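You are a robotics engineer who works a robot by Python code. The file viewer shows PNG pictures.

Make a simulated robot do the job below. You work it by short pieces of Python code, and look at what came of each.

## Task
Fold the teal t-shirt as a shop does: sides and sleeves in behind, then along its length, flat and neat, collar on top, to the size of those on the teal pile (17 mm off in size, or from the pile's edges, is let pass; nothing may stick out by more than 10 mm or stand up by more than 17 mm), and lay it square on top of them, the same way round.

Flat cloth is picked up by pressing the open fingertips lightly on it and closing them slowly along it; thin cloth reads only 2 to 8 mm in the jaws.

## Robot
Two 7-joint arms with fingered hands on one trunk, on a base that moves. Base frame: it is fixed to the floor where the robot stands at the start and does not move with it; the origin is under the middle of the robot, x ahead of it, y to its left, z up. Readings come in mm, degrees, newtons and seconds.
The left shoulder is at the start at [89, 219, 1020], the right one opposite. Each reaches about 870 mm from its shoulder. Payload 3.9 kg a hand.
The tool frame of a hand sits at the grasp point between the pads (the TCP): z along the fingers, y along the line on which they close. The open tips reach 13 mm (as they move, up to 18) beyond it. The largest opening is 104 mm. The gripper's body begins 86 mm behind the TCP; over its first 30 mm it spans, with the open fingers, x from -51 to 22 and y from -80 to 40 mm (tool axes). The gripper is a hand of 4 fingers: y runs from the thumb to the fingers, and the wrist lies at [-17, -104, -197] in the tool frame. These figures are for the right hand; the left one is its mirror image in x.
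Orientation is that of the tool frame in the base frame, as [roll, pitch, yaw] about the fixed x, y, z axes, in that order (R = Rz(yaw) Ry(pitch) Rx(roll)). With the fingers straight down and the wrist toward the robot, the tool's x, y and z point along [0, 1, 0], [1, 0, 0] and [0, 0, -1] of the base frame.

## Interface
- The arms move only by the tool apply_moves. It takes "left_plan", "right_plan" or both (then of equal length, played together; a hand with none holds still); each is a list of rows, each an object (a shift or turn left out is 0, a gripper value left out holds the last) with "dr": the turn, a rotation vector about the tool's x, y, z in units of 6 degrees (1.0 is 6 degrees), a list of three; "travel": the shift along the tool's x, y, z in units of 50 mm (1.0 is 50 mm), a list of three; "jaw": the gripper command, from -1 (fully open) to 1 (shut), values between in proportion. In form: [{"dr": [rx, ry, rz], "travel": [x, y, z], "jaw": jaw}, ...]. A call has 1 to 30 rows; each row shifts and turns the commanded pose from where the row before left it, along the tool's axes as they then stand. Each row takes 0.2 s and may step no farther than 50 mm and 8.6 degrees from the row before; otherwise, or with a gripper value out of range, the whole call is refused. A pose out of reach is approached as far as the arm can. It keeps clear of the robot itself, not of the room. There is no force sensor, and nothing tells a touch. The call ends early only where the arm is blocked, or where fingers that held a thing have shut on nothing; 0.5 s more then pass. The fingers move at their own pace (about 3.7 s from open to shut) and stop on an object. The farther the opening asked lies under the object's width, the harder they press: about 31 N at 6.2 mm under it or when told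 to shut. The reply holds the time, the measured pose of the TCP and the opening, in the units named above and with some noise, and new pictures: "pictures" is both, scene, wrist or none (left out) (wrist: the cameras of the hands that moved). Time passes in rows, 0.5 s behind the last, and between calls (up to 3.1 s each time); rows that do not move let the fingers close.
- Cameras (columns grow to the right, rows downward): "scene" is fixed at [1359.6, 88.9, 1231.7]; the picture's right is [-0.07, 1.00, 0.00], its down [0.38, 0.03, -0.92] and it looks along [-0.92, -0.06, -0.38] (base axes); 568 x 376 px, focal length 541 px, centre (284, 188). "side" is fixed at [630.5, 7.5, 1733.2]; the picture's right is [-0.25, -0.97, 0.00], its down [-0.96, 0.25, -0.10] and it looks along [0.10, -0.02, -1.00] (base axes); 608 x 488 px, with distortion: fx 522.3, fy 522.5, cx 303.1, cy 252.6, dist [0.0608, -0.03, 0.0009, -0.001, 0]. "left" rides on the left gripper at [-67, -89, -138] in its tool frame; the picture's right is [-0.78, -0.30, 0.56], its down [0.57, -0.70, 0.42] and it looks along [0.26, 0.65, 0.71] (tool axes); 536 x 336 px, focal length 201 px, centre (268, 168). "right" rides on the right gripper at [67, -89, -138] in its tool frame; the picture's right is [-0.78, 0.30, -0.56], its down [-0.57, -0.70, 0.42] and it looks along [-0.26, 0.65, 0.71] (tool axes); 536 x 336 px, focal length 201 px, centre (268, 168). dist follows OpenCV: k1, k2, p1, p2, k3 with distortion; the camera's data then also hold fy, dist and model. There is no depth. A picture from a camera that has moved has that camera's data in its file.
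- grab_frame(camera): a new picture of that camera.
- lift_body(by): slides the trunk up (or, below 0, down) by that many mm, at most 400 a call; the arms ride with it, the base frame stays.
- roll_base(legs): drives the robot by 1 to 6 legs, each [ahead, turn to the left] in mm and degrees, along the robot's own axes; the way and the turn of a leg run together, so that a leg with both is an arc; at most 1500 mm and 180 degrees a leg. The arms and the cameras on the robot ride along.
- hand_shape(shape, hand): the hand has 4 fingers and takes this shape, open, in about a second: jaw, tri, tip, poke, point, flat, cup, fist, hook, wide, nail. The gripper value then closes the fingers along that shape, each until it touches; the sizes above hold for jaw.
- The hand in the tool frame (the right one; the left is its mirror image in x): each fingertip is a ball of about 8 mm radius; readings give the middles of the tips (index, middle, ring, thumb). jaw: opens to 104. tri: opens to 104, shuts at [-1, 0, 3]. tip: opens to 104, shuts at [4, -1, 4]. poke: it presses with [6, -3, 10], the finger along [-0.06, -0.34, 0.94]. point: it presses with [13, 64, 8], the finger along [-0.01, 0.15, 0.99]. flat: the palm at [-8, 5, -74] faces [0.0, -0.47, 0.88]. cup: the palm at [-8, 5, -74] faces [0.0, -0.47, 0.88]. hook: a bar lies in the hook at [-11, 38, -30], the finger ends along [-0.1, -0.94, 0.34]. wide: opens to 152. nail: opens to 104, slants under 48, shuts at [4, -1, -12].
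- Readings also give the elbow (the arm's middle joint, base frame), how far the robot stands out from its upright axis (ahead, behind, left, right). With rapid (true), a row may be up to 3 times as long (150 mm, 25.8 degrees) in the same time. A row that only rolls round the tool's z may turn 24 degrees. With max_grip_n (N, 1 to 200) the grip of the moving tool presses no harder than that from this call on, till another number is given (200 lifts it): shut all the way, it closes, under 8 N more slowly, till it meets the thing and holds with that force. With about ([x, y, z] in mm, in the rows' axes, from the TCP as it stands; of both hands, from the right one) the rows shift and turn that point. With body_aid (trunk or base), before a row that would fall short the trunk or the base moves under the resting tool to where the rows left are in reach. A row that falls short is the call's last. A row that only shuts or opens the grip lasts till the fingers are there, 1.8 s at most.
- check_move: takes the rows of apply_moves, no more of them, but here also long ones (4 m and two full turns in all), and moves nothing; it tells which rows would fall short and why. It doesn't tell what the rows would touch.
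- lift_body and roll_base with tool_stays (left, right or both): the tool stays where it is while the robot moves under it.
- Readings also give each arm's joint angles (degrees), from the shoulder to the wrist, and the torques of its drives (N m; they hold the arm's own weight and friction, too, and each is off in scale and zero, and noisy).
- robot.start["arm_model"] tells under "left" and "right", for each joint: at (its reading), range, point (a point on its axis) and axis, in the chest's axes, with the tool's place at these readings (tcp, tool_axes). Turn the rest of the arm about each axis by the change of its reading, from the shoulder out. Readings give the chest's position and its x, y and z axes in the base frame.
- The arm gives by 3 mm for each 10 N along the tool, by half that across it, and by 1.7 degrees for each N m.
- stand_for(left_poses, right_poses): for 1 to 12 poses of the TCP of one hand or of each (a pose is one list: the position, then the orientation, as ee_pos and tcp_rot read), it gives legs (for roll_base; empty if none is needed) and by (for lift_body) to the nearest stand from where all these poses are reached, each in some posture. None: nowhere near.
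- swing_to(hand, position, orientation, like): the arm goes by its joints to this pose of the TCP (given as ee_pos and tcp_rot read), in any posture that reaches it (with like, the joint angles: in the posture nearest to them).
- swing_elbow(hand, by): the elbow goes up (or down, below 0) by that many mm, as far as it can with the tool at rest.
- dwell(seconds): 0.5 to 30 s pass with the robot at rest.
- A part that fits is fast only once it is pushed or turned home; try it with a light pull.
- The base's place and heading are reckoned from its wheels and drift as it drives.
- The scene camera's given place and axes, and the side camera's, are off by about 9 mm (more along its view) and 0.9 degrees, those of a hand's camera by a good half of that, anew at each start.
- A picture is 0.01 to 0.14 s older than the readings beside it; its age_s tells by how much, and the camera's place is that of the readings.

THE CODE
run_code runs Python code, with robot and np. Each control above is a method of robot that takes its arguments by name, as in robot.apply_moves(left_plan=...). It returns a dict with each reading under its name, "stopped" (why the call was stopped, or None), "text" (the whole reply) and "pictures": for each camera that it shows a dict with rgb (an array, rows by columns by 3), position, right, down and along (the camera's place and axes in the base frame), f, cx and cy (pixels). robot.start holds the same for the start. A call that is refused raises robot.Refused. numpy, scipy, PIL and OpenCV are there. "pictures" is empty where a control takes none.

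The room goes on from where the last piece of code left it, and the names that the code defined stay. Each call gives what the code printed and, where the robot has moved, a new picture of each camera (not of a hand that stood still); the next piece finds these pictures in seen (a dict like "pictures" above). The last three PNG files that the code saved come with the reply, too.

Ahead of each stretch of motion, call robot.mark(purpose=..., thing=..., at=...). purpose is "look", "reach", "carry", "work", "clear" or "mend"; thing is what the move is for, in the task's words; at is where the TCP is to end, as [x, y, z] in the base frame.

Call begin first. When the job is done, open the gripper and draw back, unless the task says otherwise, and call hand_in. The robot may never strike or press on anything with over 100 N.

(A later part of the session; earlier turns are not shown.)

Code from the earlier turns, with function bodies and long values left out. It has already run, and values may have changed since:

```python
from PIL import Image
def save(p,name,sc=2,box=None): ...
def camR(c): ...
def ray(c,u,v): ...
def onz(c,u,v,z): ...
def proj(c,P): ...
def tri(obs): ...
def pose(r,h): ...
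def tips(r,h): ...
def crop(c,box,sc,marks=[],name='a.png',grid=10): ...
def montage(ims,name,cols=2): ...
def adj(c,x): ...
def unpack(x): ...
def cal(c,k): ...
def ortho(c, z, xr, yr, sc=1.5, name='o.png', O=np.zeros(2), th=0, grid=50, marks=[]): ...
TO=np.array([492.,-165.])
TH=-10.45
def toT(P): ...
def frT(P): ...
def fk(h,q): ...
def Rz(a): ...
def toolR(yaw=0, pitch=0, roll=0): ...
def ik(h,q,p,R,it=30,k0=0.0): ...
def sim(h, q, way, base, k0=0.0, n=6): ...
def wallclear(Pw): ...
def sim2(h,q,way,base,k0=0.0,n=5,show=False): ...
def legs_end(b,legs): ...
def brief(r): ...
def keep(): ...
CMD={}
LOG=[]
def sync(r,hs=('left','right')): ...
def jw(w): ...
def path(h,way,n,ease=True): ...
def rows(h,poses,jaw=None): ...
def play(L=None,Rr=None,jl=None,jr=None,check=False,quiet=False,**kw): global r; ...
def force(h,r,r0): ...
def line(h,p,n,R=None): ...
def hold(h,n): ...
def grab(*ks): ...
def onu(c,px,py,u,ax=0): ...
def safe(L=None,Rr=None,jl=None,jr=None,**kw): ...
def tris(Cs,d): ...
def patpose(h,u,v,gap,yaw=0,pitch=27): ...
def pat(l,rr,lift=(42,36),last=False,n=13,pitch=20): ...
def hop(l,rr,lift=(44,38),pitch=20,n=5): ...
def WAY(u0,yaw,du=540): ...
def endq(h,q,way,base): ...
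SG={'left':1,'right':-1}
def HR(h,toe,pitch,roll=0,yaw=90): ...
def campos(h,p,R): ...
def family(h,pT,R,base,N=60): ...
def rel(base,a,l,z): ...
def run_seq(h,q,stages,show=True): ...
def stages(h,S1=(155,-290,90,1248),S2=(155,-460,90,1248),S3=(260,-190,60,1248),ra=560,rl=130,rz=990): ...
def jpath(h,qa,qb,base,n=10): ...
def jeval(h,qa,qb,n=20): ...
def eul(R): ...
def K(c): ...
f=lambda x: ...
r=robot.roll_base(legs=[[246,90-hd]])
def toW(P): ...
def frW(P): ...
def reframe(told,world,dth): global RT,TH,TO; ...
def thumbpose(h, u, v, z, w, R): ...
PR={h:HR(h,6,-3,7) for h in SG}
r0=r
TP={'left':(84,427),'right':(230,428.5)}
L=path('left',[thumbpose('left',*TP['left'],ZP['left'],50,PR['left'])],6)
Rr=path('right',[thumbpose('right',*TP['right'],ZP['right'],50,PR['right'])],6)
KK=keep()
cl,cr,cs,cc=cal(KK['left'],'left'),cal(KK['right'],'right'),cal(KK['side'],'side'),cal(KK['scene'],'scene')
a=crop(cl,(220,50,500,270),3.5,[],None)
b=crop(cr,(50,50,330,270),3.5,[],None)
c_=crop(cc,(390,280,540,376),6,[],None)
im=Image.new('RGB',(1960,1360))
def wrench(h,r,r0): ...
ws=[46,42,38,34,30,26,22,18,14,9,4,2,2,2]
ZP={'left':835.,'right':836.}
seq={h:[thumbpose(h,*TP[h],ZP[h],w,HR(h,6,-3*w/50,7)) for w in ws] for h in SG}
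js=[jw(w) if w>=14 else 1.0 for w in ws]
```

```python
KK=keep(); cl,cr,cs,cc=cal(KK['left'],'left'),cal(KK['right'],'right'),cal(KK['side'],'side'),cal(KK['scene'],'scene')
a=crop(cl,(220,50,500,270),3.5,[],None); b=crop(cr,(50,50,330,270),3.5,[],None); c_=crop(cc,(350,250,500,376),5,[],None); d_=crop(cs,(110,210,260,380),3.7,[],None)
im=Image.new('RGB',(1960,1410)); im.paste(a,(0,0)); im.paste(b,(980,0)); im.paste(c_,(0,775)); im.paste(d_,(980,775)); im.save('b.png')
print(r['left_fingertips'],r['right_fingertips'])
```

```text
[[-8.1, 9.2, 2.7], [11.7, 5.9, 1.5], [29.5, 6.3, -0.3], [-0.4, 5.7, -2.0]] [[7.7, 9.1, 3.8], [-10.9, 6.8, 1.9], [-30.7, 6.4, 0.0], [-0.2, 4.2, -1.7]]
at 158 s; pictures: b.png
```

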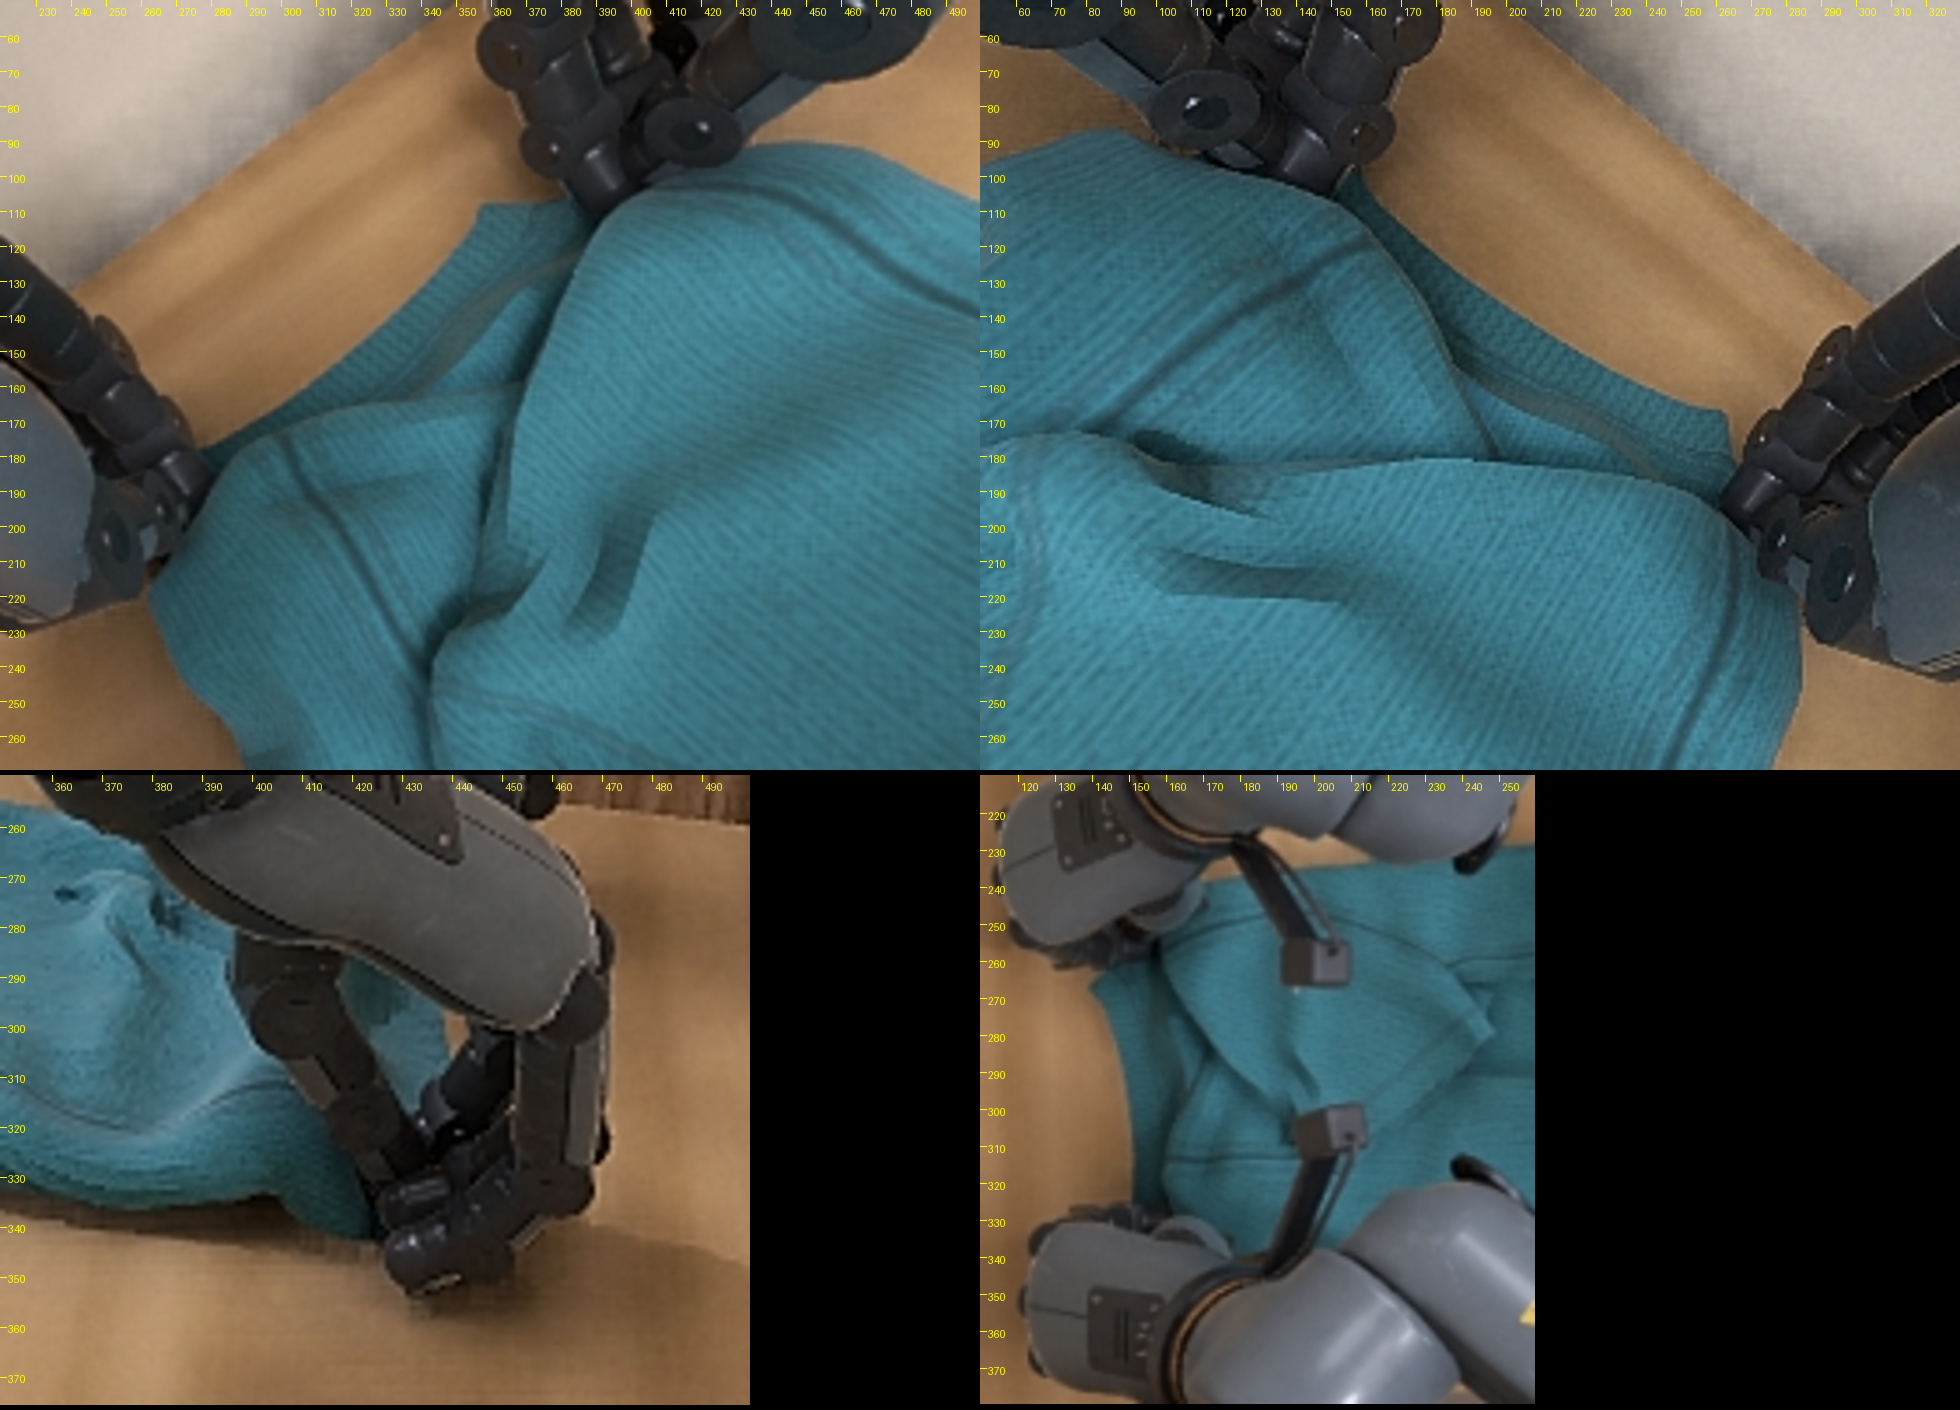

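```python
for i,x in enumerate(LOG):
    s=''
    for h in SG:
        p,R=pose(x,h); t=np.array(x[h+'_fingertips'])
        s+=' | %s z%.1f tilt %.0f w%.1f idx(%.0f,%.0f) mid(%.0f,%.0f) th(%.0f,%.0f)'%(h[0],p[2],np.degrees(np.arccos(-R[2,2])),x[h+'_grip_width'],t[0,1],t[0,2],t[1,1],t[1,2],t[3,1],t[3,2])
    if x['left_shape']!='flat': print(i,x['time'],s)
```

```text
0 11.3  | l z880.3 tilt 0 w41.8 idx(27,4) mid(29,4) th(-29,4) | r z880.0 tilt 0 w41.8 idx(28,4) mid(28,4) th(-30,3)
1 12.4  | l z842.8 tilt 0 w41.8 idx(27,4) mid(29,4) th(-29,4) | r z842.2 tilt 0 w41.8 idx(28,4) mid(28,4) th(-30,3)
2 13.1  | l z838.4 tilt 0 w41.8 idx(27,4) mid(29,4) th(-29,4) | r z838.8 tilt 0 w41.8 idx(29,5) mid(28,4) th(-30,3)
3 13.9  | l z837.5 tilt 0 w42.1 idx(27,4) mid(29,4) th(-29,4) | r z837.9 tilt 0 w42.1 idx(28,4) mid(28,4) th(-30,3)
4 15.8  | l z836.4 tilt 0 w4.0 idx(6,3) mid(6,1) th(5,-3) | r z837.4 tilt 0 w6.5 idx(10,3) mid(11,3) th(2,-2)
5 17.8  | l z915.8 tilt 8 w2.5 idx(6,4) mid(5,2) th(2,-3) | r z915.5 tilt 8 w1.1 idx(8,4) mid(10,4) th(2,-1)
6 20.2  | l z850.3 tilt 0 w54.4 idx(35,4) mid(35,3) th(-37,3) | r z915.1 tilt 8 w1.1 idx(8,4) mid(10,4) th(2,-1)
7 21.2  | l z837.4 tilt 0 w54.4 idx(35,4) mid(35,3) th(-36,3) | r z915.7 tilt 8 w1.1 idx(8,4) mid(10,4) th(2,-1)
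8 22.9  | l z836.0 tilt 1 w15.1 idx(13,3) mid(14,3) th(-6,-0) | r z915.3 tilt 8 w1.1 idx(8,4) mid(10,4) th(2,-1)
9 24.9  | l z836.9 tilt 0 w6.5 idx(9,3) mid(12,3) th(-7,1) | r z915.6 tilt 8 w1.1 idx(8,4) mid(10,4) th(2,-1)
10 27.1  | l z941.3 tilt 12 w3.6 idx(10,4) mid(11,4) th(-7,2) | r z961.9 tilt 13 w0.7 idx(8,4) mid(10,4) th(2,-1)
11 31.1  | l z1172.2 tilt 36 w3.2 idx(12,4) mid(11,4) th(-6,2) | r z1193.9 tilt 36 w0.7 idx(7,4) mid(10,4) th(3,-3)
12 35.1  | l z1050.2 tilt 35 w3.2 idx(12,4) mid(11,4) th(-6,2) | r z1063.8 tilt 35 w0.7 idx(7,4) mid(10,4) th(3,-3)
13 40.3  | l z850.3 tilt 28 w3.2 idx(12,4) mid(11,4) th(-6,2) | r z847.9 tilt 28 w0.7 idx(7,4) mid(10,4) th(3,-3)
14 42.2  | l z847.1 tilt 39 w2.9 idx(12,4) mid(11,4) th(-6,2) | r z843.2 tilt 37 w0.7 idx(7,4) mid(10,4) th(3,-3)
15 43.7  | l z850.7 tilt 36 w30.6 idx(23,3) mid(22,4) th(-24,3) | r z846.1 tilt 35 w31.0 idx(23,4) mid(24,4) th(-21,2)
16 45.0  | l z855.2 tilt 31 w30.6 idx(23,3) mid(22,4) th(-24,3) | r z847.5 tilt 35 w31.0 idx(23,4) mid(24,4) th(-22,2)
17 49.6  | l z836.9 tilt 2 w54.0 idx(35,4) mid(35,4) th(-37,3) | r z838.3 tilt 2 w48.6 idx(32,4) mid(34,4) th(-34,3)
18 51.5  | l z834.7 tilt 1 w85.3 idx(48,4) mid(53,4) th(-51,3) | r z838.0 tilt 1 w64.4 idx(40,5) mid(41,4) th(-38,3)
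19 54.4  | l z889.9 tilt 0 w83.5 idx(48,4) mid(49,4) th(-50,3) | r z886.0 tilt 1 w69.1 idx(43,4) mid(42,3) th(-44,3)
20 57.8  | l z867.6 tilt 0 w0.0 idx(4,4) mid(3,3) th(-8,3) | r z872.8 tilt 0 w0.0 idx(4,3) mid(3,3) th(-4,2)
21 59.3  | l z835.6 tilt 0 w0.0 idx(3,3) mid(2,3) th(-3,2) | r z838.3 tilt 0 w0.0 idx(2,5) mid(2,3) th(-3,1)
22 61.0  | l z835.8 tilt 0 w0.0 idx(1,4) mid(2,3) th(-3,2) | r z838.1 tilt 0 w0.0 idx(2,5) mid(2,3) th(-3,1)
23 62.5  | l z835.7 tilt 0 w0.0 idx(1,4) mid(2,3) th(-3,2) | r z838.2 tilt 0 w0.0 idx(2,5) mid(2,3) th(-3,1)
24 66.2  | l z935.0 tilt 0 w49.7 idx(33,4) mid(33,4) th(-34,2) | r z925.9 tilt 0 w47.9 idx(33,4) mid(33,4) th(-34,3)
25 68.6  | l z861.9 tilt 0 w40.3 idx(28,5) mid(28,4) th(-29,3) | r z862.1 tilt 0 w23.8 idx(22,4) mid(21,4) th(-21,4)
26 69.8  | l z835.7 tilt 1 w40.3 idx(28,5) mid(28,4) th(-29,3) | r z837.0 tilt 2 w24.5 idx(22,4) mid(21,4) th(-21,2)
27 71.1  | l z834.9 tilt 1 w13.0 idx(14,3) mid(12,3) th(-0,-3) | r z835.2 tilt 2 w12.2 idx(12,2) mid(12,1) th(-1,-2)
28 72.0  | l z835.7 tilt 1 w6.5 idx(13,5) mid(11,4) th(-1,-1) | r z836.0 tilt 2 w5.8 idx(11,3) mid(11,3) th(-1,-0)
29 73.7  | l z881.7 tilt 6 w4.7 idx(13,5) mid(11,4) th(-0,-1) | r z862.7 tilt 6 w1.4 idx(10,4) mid(10,4) th(-1,0)
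30 77.8  | l z871.9 tilt 33 w4.3 idx(13,5) mid(11,4) th(0,-1) | r z857.9 tilt 38 w1.4 idx(10,4) mid(10,4) th(-1,0)
31 79.1  | l z851.6 tilt 36 w4.3 idx(13,5) mid(11,4) th(0,-1) | r z844.8 tilt 42 w1.4 idx(10,4) mid(10,4) th(-1,0)
32 82.0  | l z900.1 tilt 20 w23.8 idx(19,4) mid(19,4) th(-21,3) | r z901.1 tilt 20 w23.4 idx(20,5) mid(19,4) th(-21,3)
52 143.8  | l z1004.9 tilt 11 w62.6 idx(38,3) mid(39,4) th(-39,3) | r z1015.3 tilt 11 w61.6 idx(38,4) mid(38,4) th(-38,3)
53 153.7  | l z866.1 tilt 7 w49.3 idx(32,4) mid(33,3) th(-33,3) | r z865.9 tilt 8 w49.7 idx(33,4) mid(33,4) th(-34,4)
54 155.3  | l z838.5 tilt 7 w49.7 idx(32,4) mid(33,3) th(-33,3) | r z839.1 tilt 8 w49.7 idx(33,4) mid(31,4) th(-34,4)
55 158.5  | l z836.5 tilt 7 w3.6 idx(9,3) mid(6,2) th(6,-2) | r z836.7 tilt 7 w3.6 idx(9,4) mid(7,2) th(4,-2)
at 158 s; pictures: none, as the robot has not moved
```

```python
robot.mark(purpose='mend',thing='shoulders of the teal t-shirt',at=frT(CMD['left'][0]+[0,30,25]).tolist())
seq={h:path(h,[(CMD[h][0]+[0,30,0],CMD[h][1],0.6),(CMD[h][0]+[0,33,24],CMD[h][1],1)],9) for h in SG}
x=safe(seq['left'],seq['right'],quiet=True)
def look3(b1=(220,50,500,270),b2=(50,50,330,270),b3=(350,250,530,376),b4=(110,210,260,380),s3=5,s4=3.7):
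    global KK,cl,cr,cs,cc
    l_,r_,s_,c_=grab('left','right','side','scene'); cl,cr,cs,cc=cal(l_,'left'),cal(r_,'right'),cal(s_,'side'),cal(c_,'scene')
    a=crop(cl,b1,980/(b1[2]-b1[0]),[],None,20); b=crop(cr,b2,980/(b2[2]-b2[0]),[],None,20); c_=crop(cc,b3,s3,[],None,20); d_=crop(cs,b4,s4,[],None,20)
    im=Image.new('RGB',(1960,a.height+max(c_.height,d_.height))); im.paste(a,(0,0)); im.paste(b,(980,0)); im.paste(c_,(0,a.height)); im.paste(d_,(980,a.height)); im.save('b.png')
look3(); print(r['left_fingertips'],r['right_fingertips'])
```

```text
left err [0.2 0.1 1.1] ang [ 0.1 -0.3  0.3] w 0.0 tq [19.6, 5.28, 5.66, 3.62, -0.86, 0.77, -0.02]
right err [0.  0.1 0.3] ang [0.1 0.  0. ] w 2.9 tq [18.09, 4.36, 4.65, -0.97, -1.12, 0.63, 0.1]
[[-7.9, 8.8, 3.9], [11.1, 6.1, 3.8], [29.4, 5.3, 0.5], [0.3, 3.3, -2.0]] [[7.0, 9.2, 3.8], [-10.7, 7.0, 3.4], [-29.3, 3.6, 0.0], [0.2, 1.0, -1.7]]
at 161 s; pictures: scene, right, left, side, b.png
```

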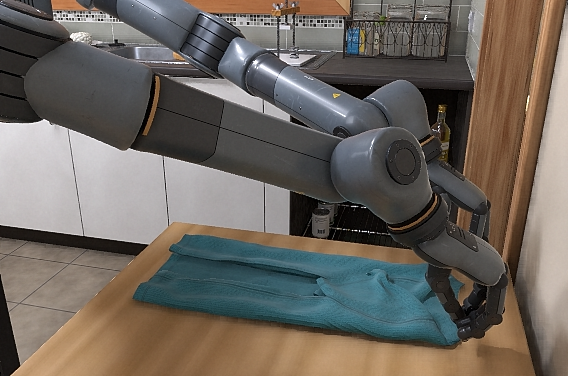

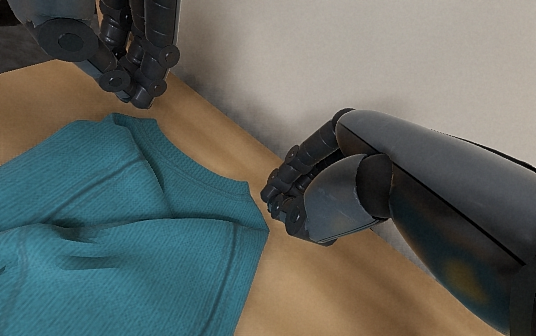

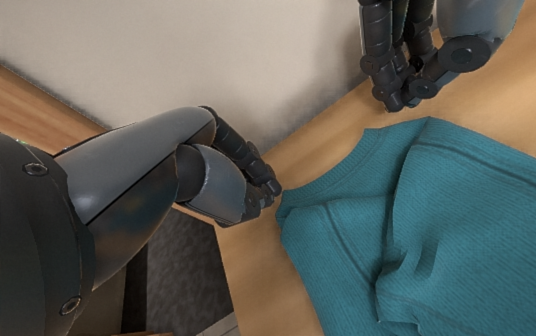

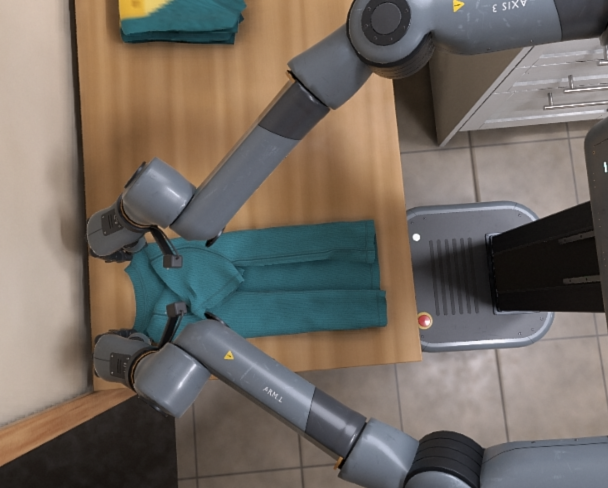

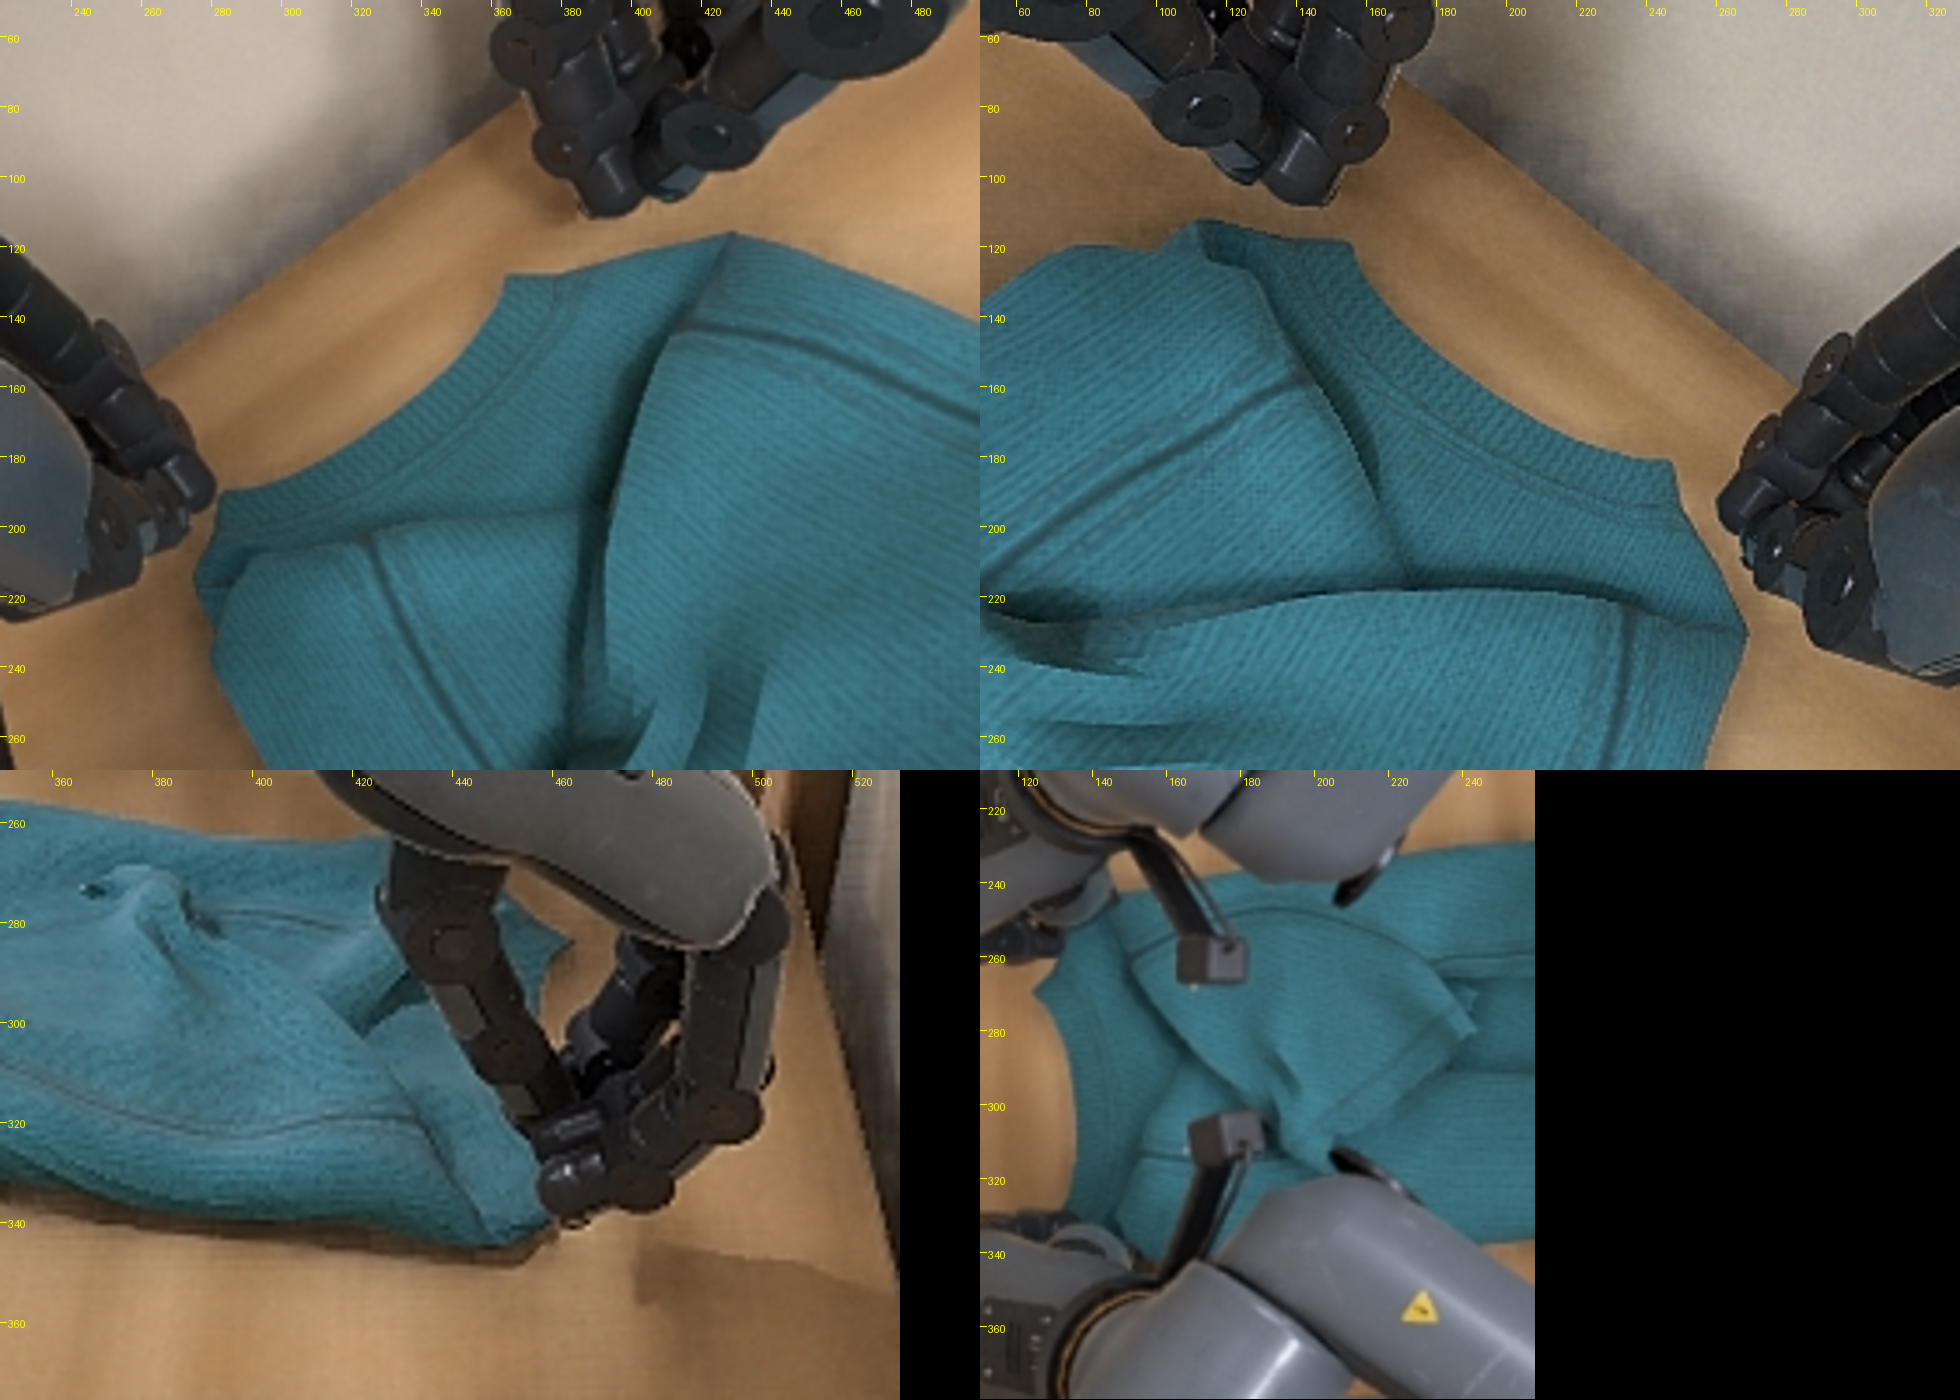

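```python
PR={h:HR(h,6,1.5,7) for h in SG}
TP={'left':(85,419),'right':(229,419)}
tg={h:thumbpose(h,*TP[h],835,72,PR[h]) for h in SG}
pts=[tg[h][0]+tg[h][1]@np.array([-SG[h]*x,y,3]) for h in SG for x,y in ((11,43),(-11,44),(-34,44),(0,-44))]
ims=[ortho(cl,830,(30,290),(340,540),3.5,None,TO,TH,20,pts),ortho(cr,830,(30,290),(340,540),3.5,None,TO,TH,20,pts)]
im=Image.new('RGB',(2*ims[0].width,ims[0].height))
for i,x in enumerate(ims): im.paste(x,(i*x.width,0))
im.save('a.png'); print(np.linalg.norm(campos('left',*tg['left'])-campos('right',*tg['right'])))
```

```text
56.121187169403726
at 161 s; pictures: a.png
```

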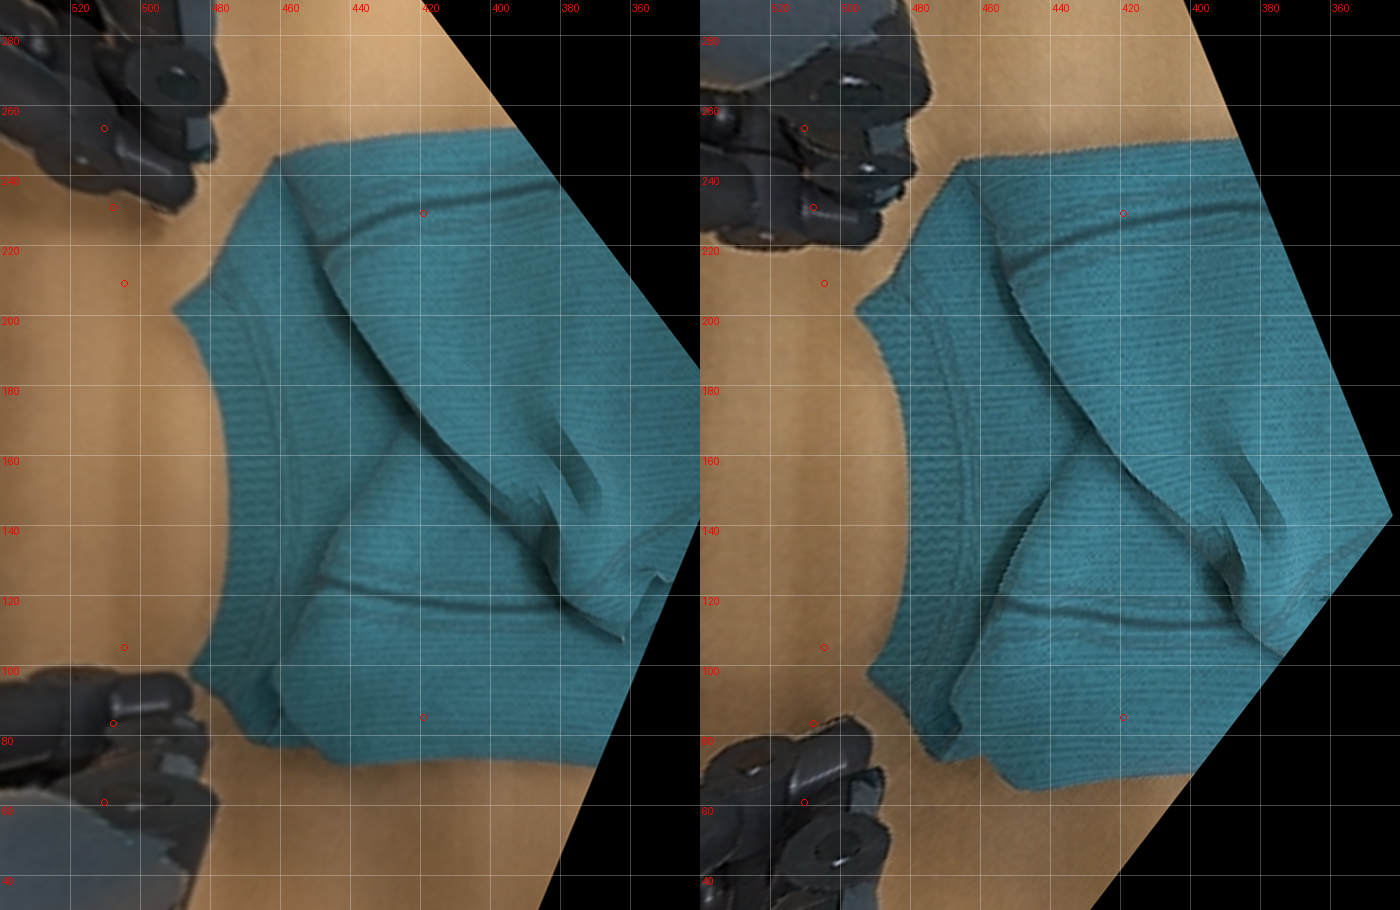

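```python
TP={'left':(86,420),'right':(229,420)}; ZP={'left':834.,'right':835.}
robot.mark(purpose='mend',thing='shoulders of the teal t-shirt',at=frT(tg['left'][0]).tolist())
seq={h:path(h,[(thumbpose(h,*TP[h],872,72,PR[h])[0]+[0,4,0],PR[h],0.3),(thumbpose(h,*TP[h],868,72,PR[h])[0],PR[h],0.68),(*thumbpose(h,*TP[h],ZP[h],72,PR[h]),1)],20,ease=False) for h in SG}
x=safe(seq['left'],seq['right'],jw(72),jw(72),quiet=True)
for h in SG: print(h,force(h,r,r0),toT(tips(r,h)),r[h+'_fingertips'])
look3()
```

```text
left err [ 0.4 -0.2  4.5] ang [ 0.2 -0.2  0.3] w 73.1 tq [14.46, 3.38, 3.11, 2.35, -0.45, 0.32, -0.14]
right err [ 0.  -0.7  4.3] ang [0.4 0.2 0.2] w 73.4 tq [13.94, 2.97, 2.87, -0.43, -0.75, -0.01, -0.02]
left [ 2.1 -1.8 -9.1] [[106.6 505.3 836.9]
 [ 85.9 508.6 834.5]
 [ 62.7 510.8 835.1]
 [ 86.1 419.1 833.7]] [[-10.9, 43.3, 4.0], [10.2, 44.2, 3.7], [33.2, 43.9, 0.2], [0.1, -44.7, 3.8]]
right [-0.3  0.8 -6.4] [[209.  504.9 837. ]
 [230.7 507.4 835.5]
 [252.4 509.7 836.2]
 [228.7 419.  835.1]] [[11.0, 43.2, 4.5], [-10.9, 43.5, 3.3], [-32.4, 43.6, -0.1], [0.1, -44.2, 3.4]]
at 166 s; pictures: scene, right, left, side, b.png
```

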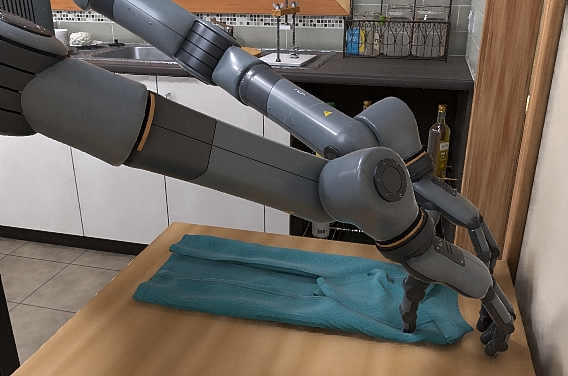

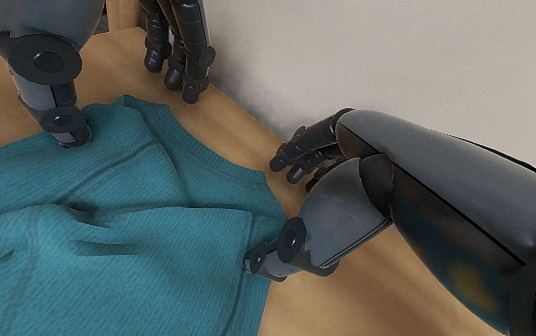

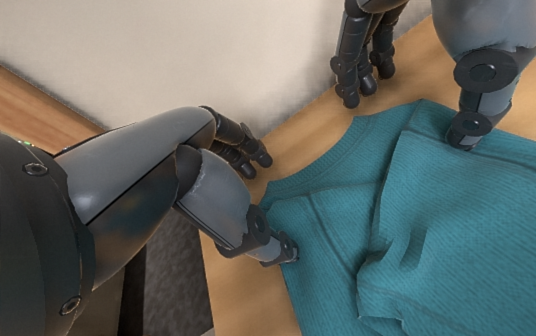

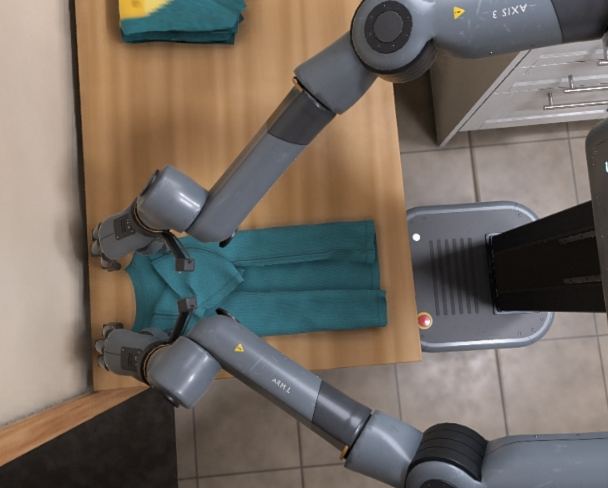

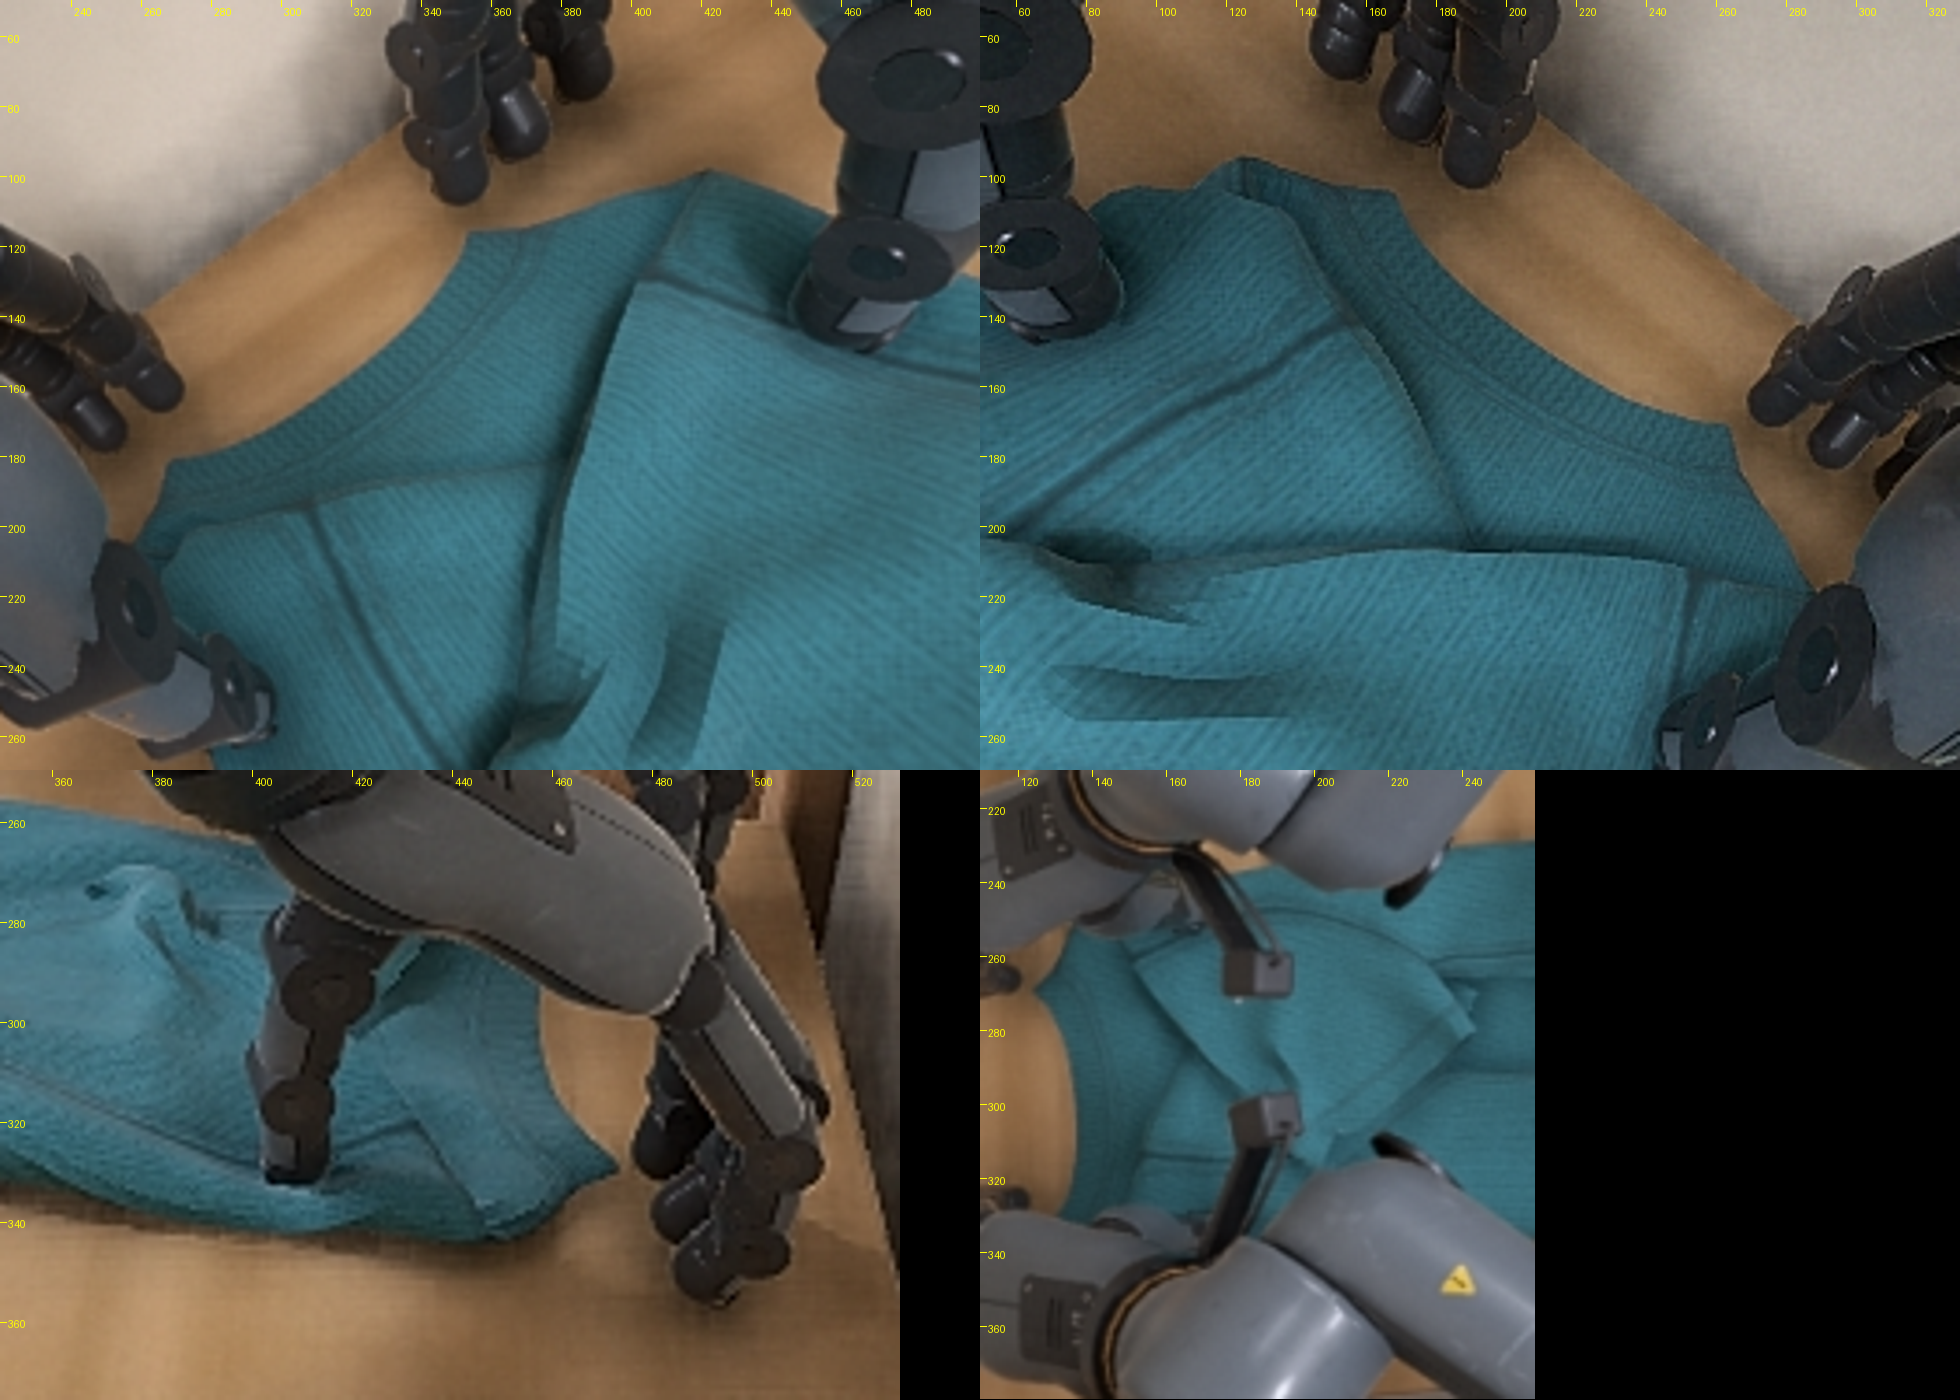

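```python
ws=[68,64,60,56,52,48,44,40,36,32]
ZP={'left':835.,'right':835.5}
seq={h:[thumbpose(h,*TP[h],ZP[h],w,HR(h,6,1.5*(w-32)/40,7)) for w in ws] for h in SG}
js=[jw(w) for w in ws]
x=safe(seq['left'],seq['right'],js,js,quiet=True)
for h in SG: print(h,force(h,r,r0),toT(tips(r,h)),r[h+'_fingertips'])
look3()
```

```text
left err [-0.1 -0.6  2.1] ang [-0.2  0.  -0.2] w 28.1 tq [16.67, 4.84, 5.35, 2.96, -0.63, 0.33, -0.07]
right err [-0.6  0.   1.6] ang [-0.2  0.2 -0. ] w 18.7 tq [14.96, 4.16, 4.65, -0.2, -0.88, 0.25, 0.1]
left [-1.4  0.4 -2.5] [[ 99.1 464.  834.9]
 [ 80.3 467.4 833.5]
 [ 58.7 470.2 834.3]
 [ 86.2 421.4 834.6]] [[-8.6, 21.7, 3.3], [10.5, 23.2, 2.4], [32.0, 23.9, -1.0], [0.0, -22.0, 2.4]]
right [-1.8 -0.1 -2.5] [[216.4 454.4 836.5]
 [234.6 462.2 832.5]
 [255.5 461.8 832.9]
 [225.4 440.8 839.1]] [[8.6, 11.5, 1.7], [-10.7, 17.3, 3.3], [-31.2, 14.7, 0.3], [1.5, -3.0, -1.8]]
at 170 s; pictures: scene, right, left, side, b.png
```

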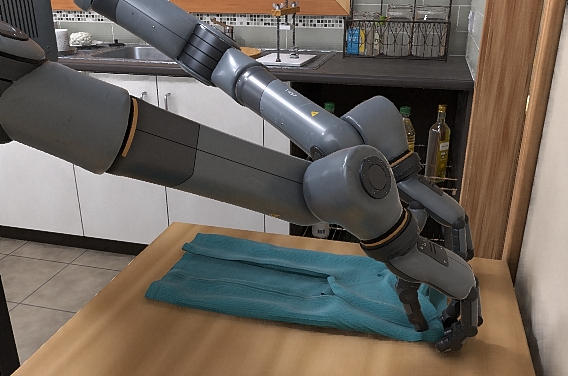

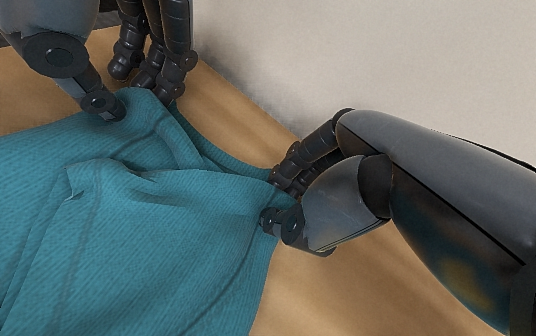

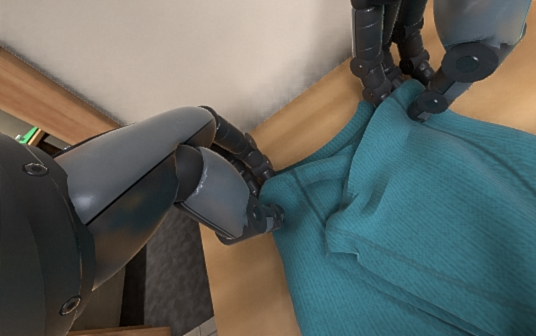

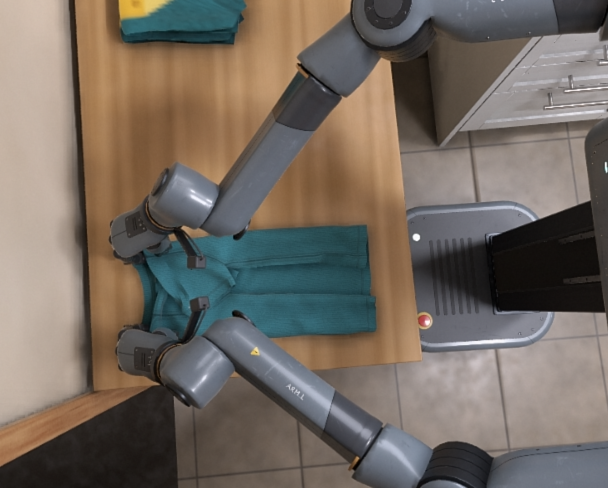

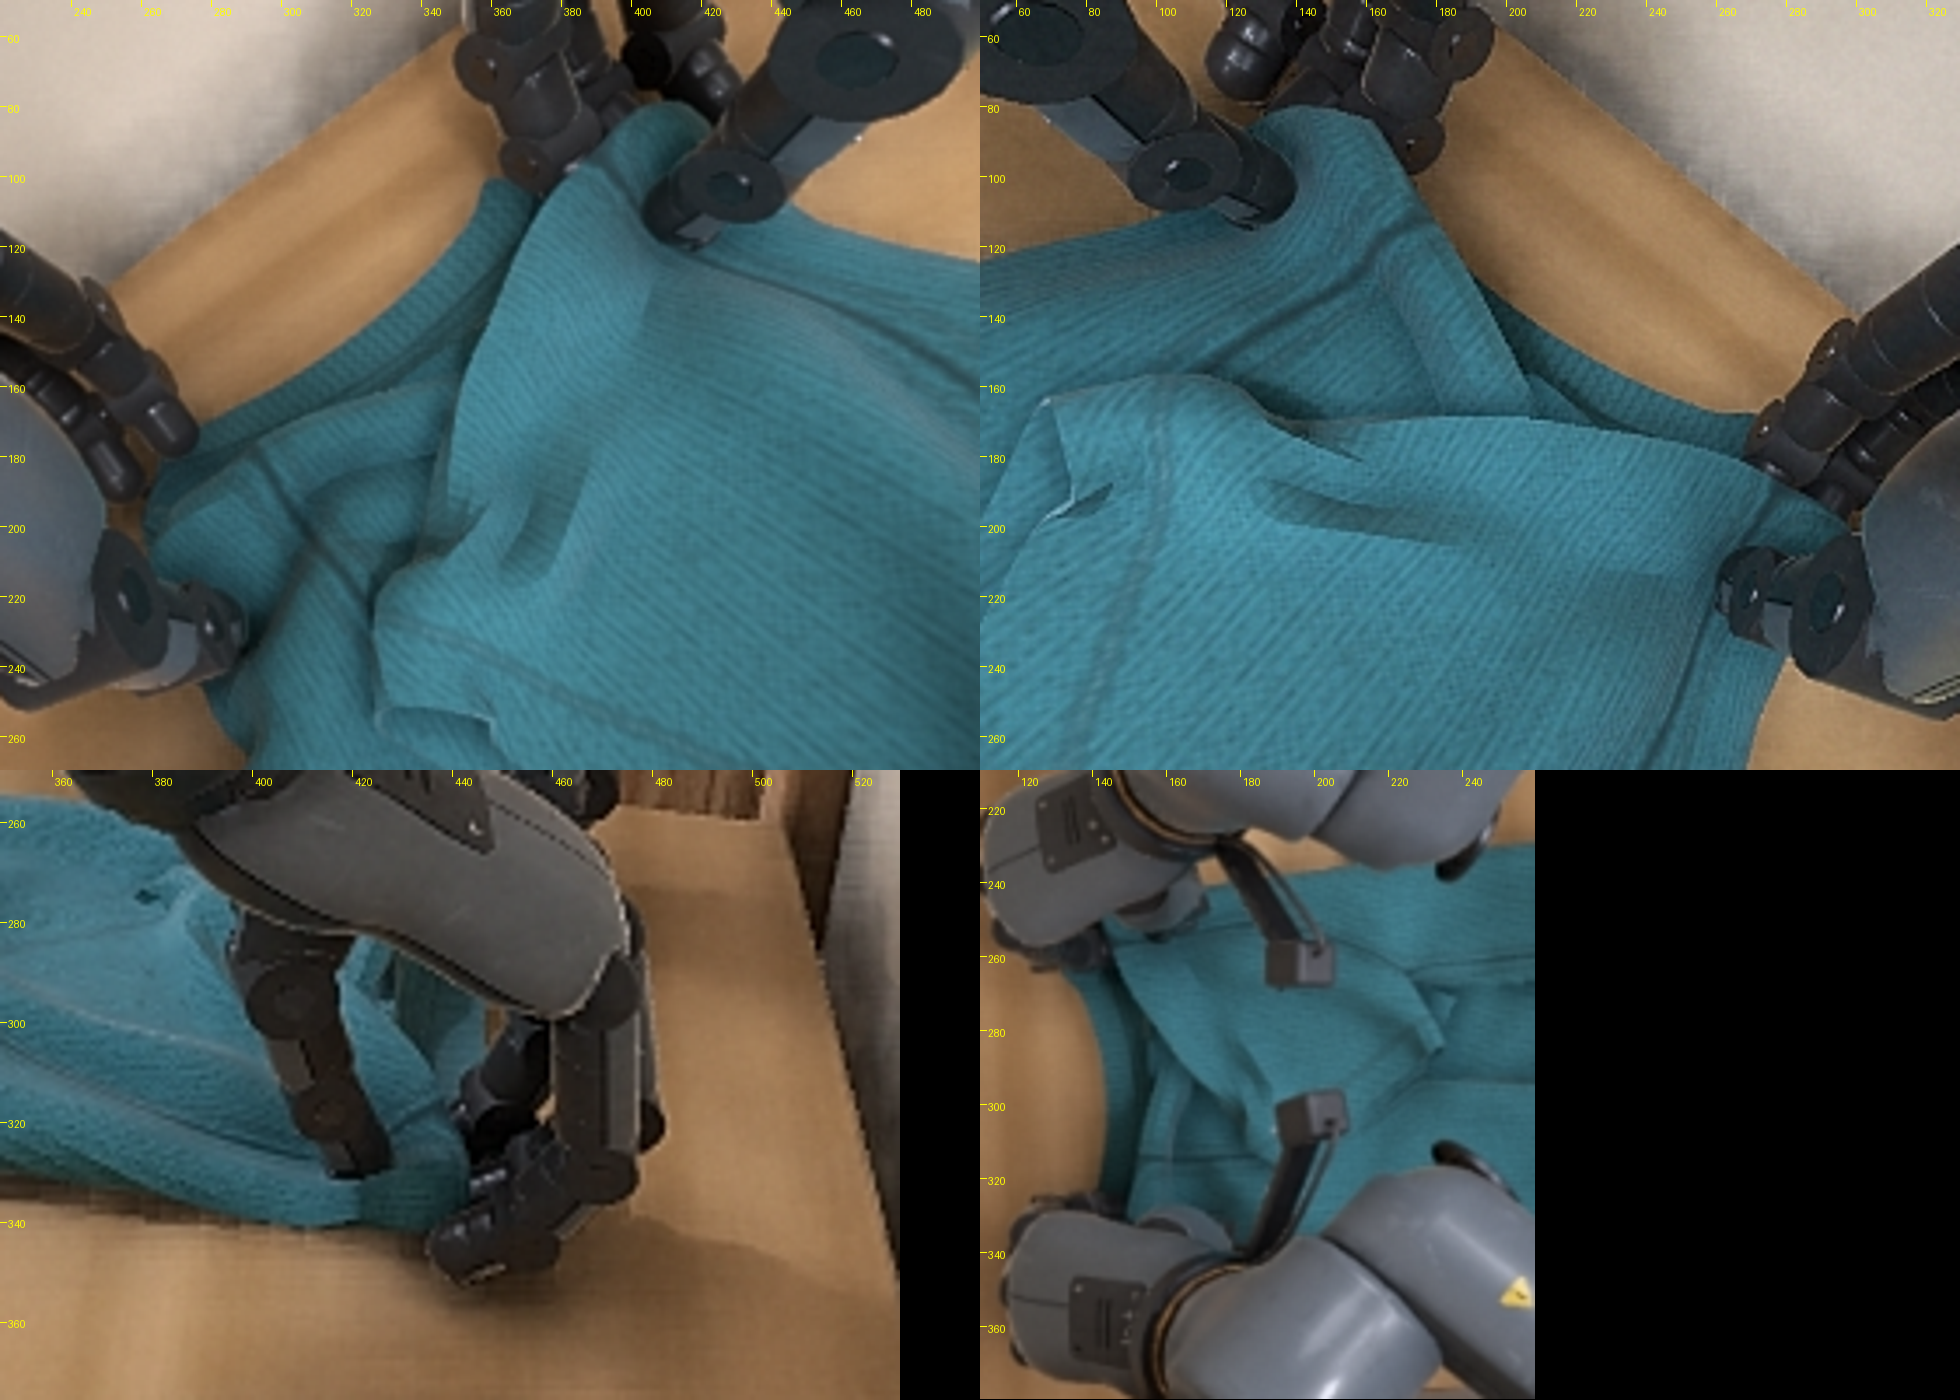

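```python
ws=[27,22,17,13,0,0,0,0]
js=[jw(w) for w in ws]
seq={'left':line('left',CMD['left'][0]+[0,-3,0],8),'right':line('right',CMD['right'][0]+[0,-1,0],8)}
x=safe(seq['left'],seq['right'],js,js,quiet=True)
for h in SG: print(h,force(h,r,r0),toT(tips(r,h)),r[h+'_fingertips'])
look3()
```

```text
left err [-0.   0.1  1.6] ang [-0.2  0.1 -0.2] w 5.8 tq [16.23, 4.83, 5.41, 3.49, -0.82, 0.43, 0.0]
right err [0.4 0.3 1.9] ang [-0.3  0.2  0.1] w 5.8 tq [14.55, 4.12, 4.04, -0.12, -0.82, 0.06, 0.07]
left [-1.6  0.2 -2.5] [[ 97.4 451.3 834.8]
 [ 77.9 452.4 832.6]
 [ 59.9 449.9 832.7]
 [ 86.7 438.9 836.7]] [[-7.9, 11.1, 2.8], [11.7, 10.3, 2.6], [29.2, 6.0, 0.4], [1.2, -2.3, -0.3]]
right [-2.9 -0.5 -2.6] [[217.5 453.6 835.5]
 [236.7 455.3 833.3]
 [256.1 452.1 834.2]
 [227.3 442.3 838.6]] [[8.3, 11.3, 3.0], [-11.1, 11.0, 2.8], [-29.8, 5.9, -0.5], [0.2, -0.9, -1.2]]
at 173 s; pictures: scene, right, left, side, b.png
```

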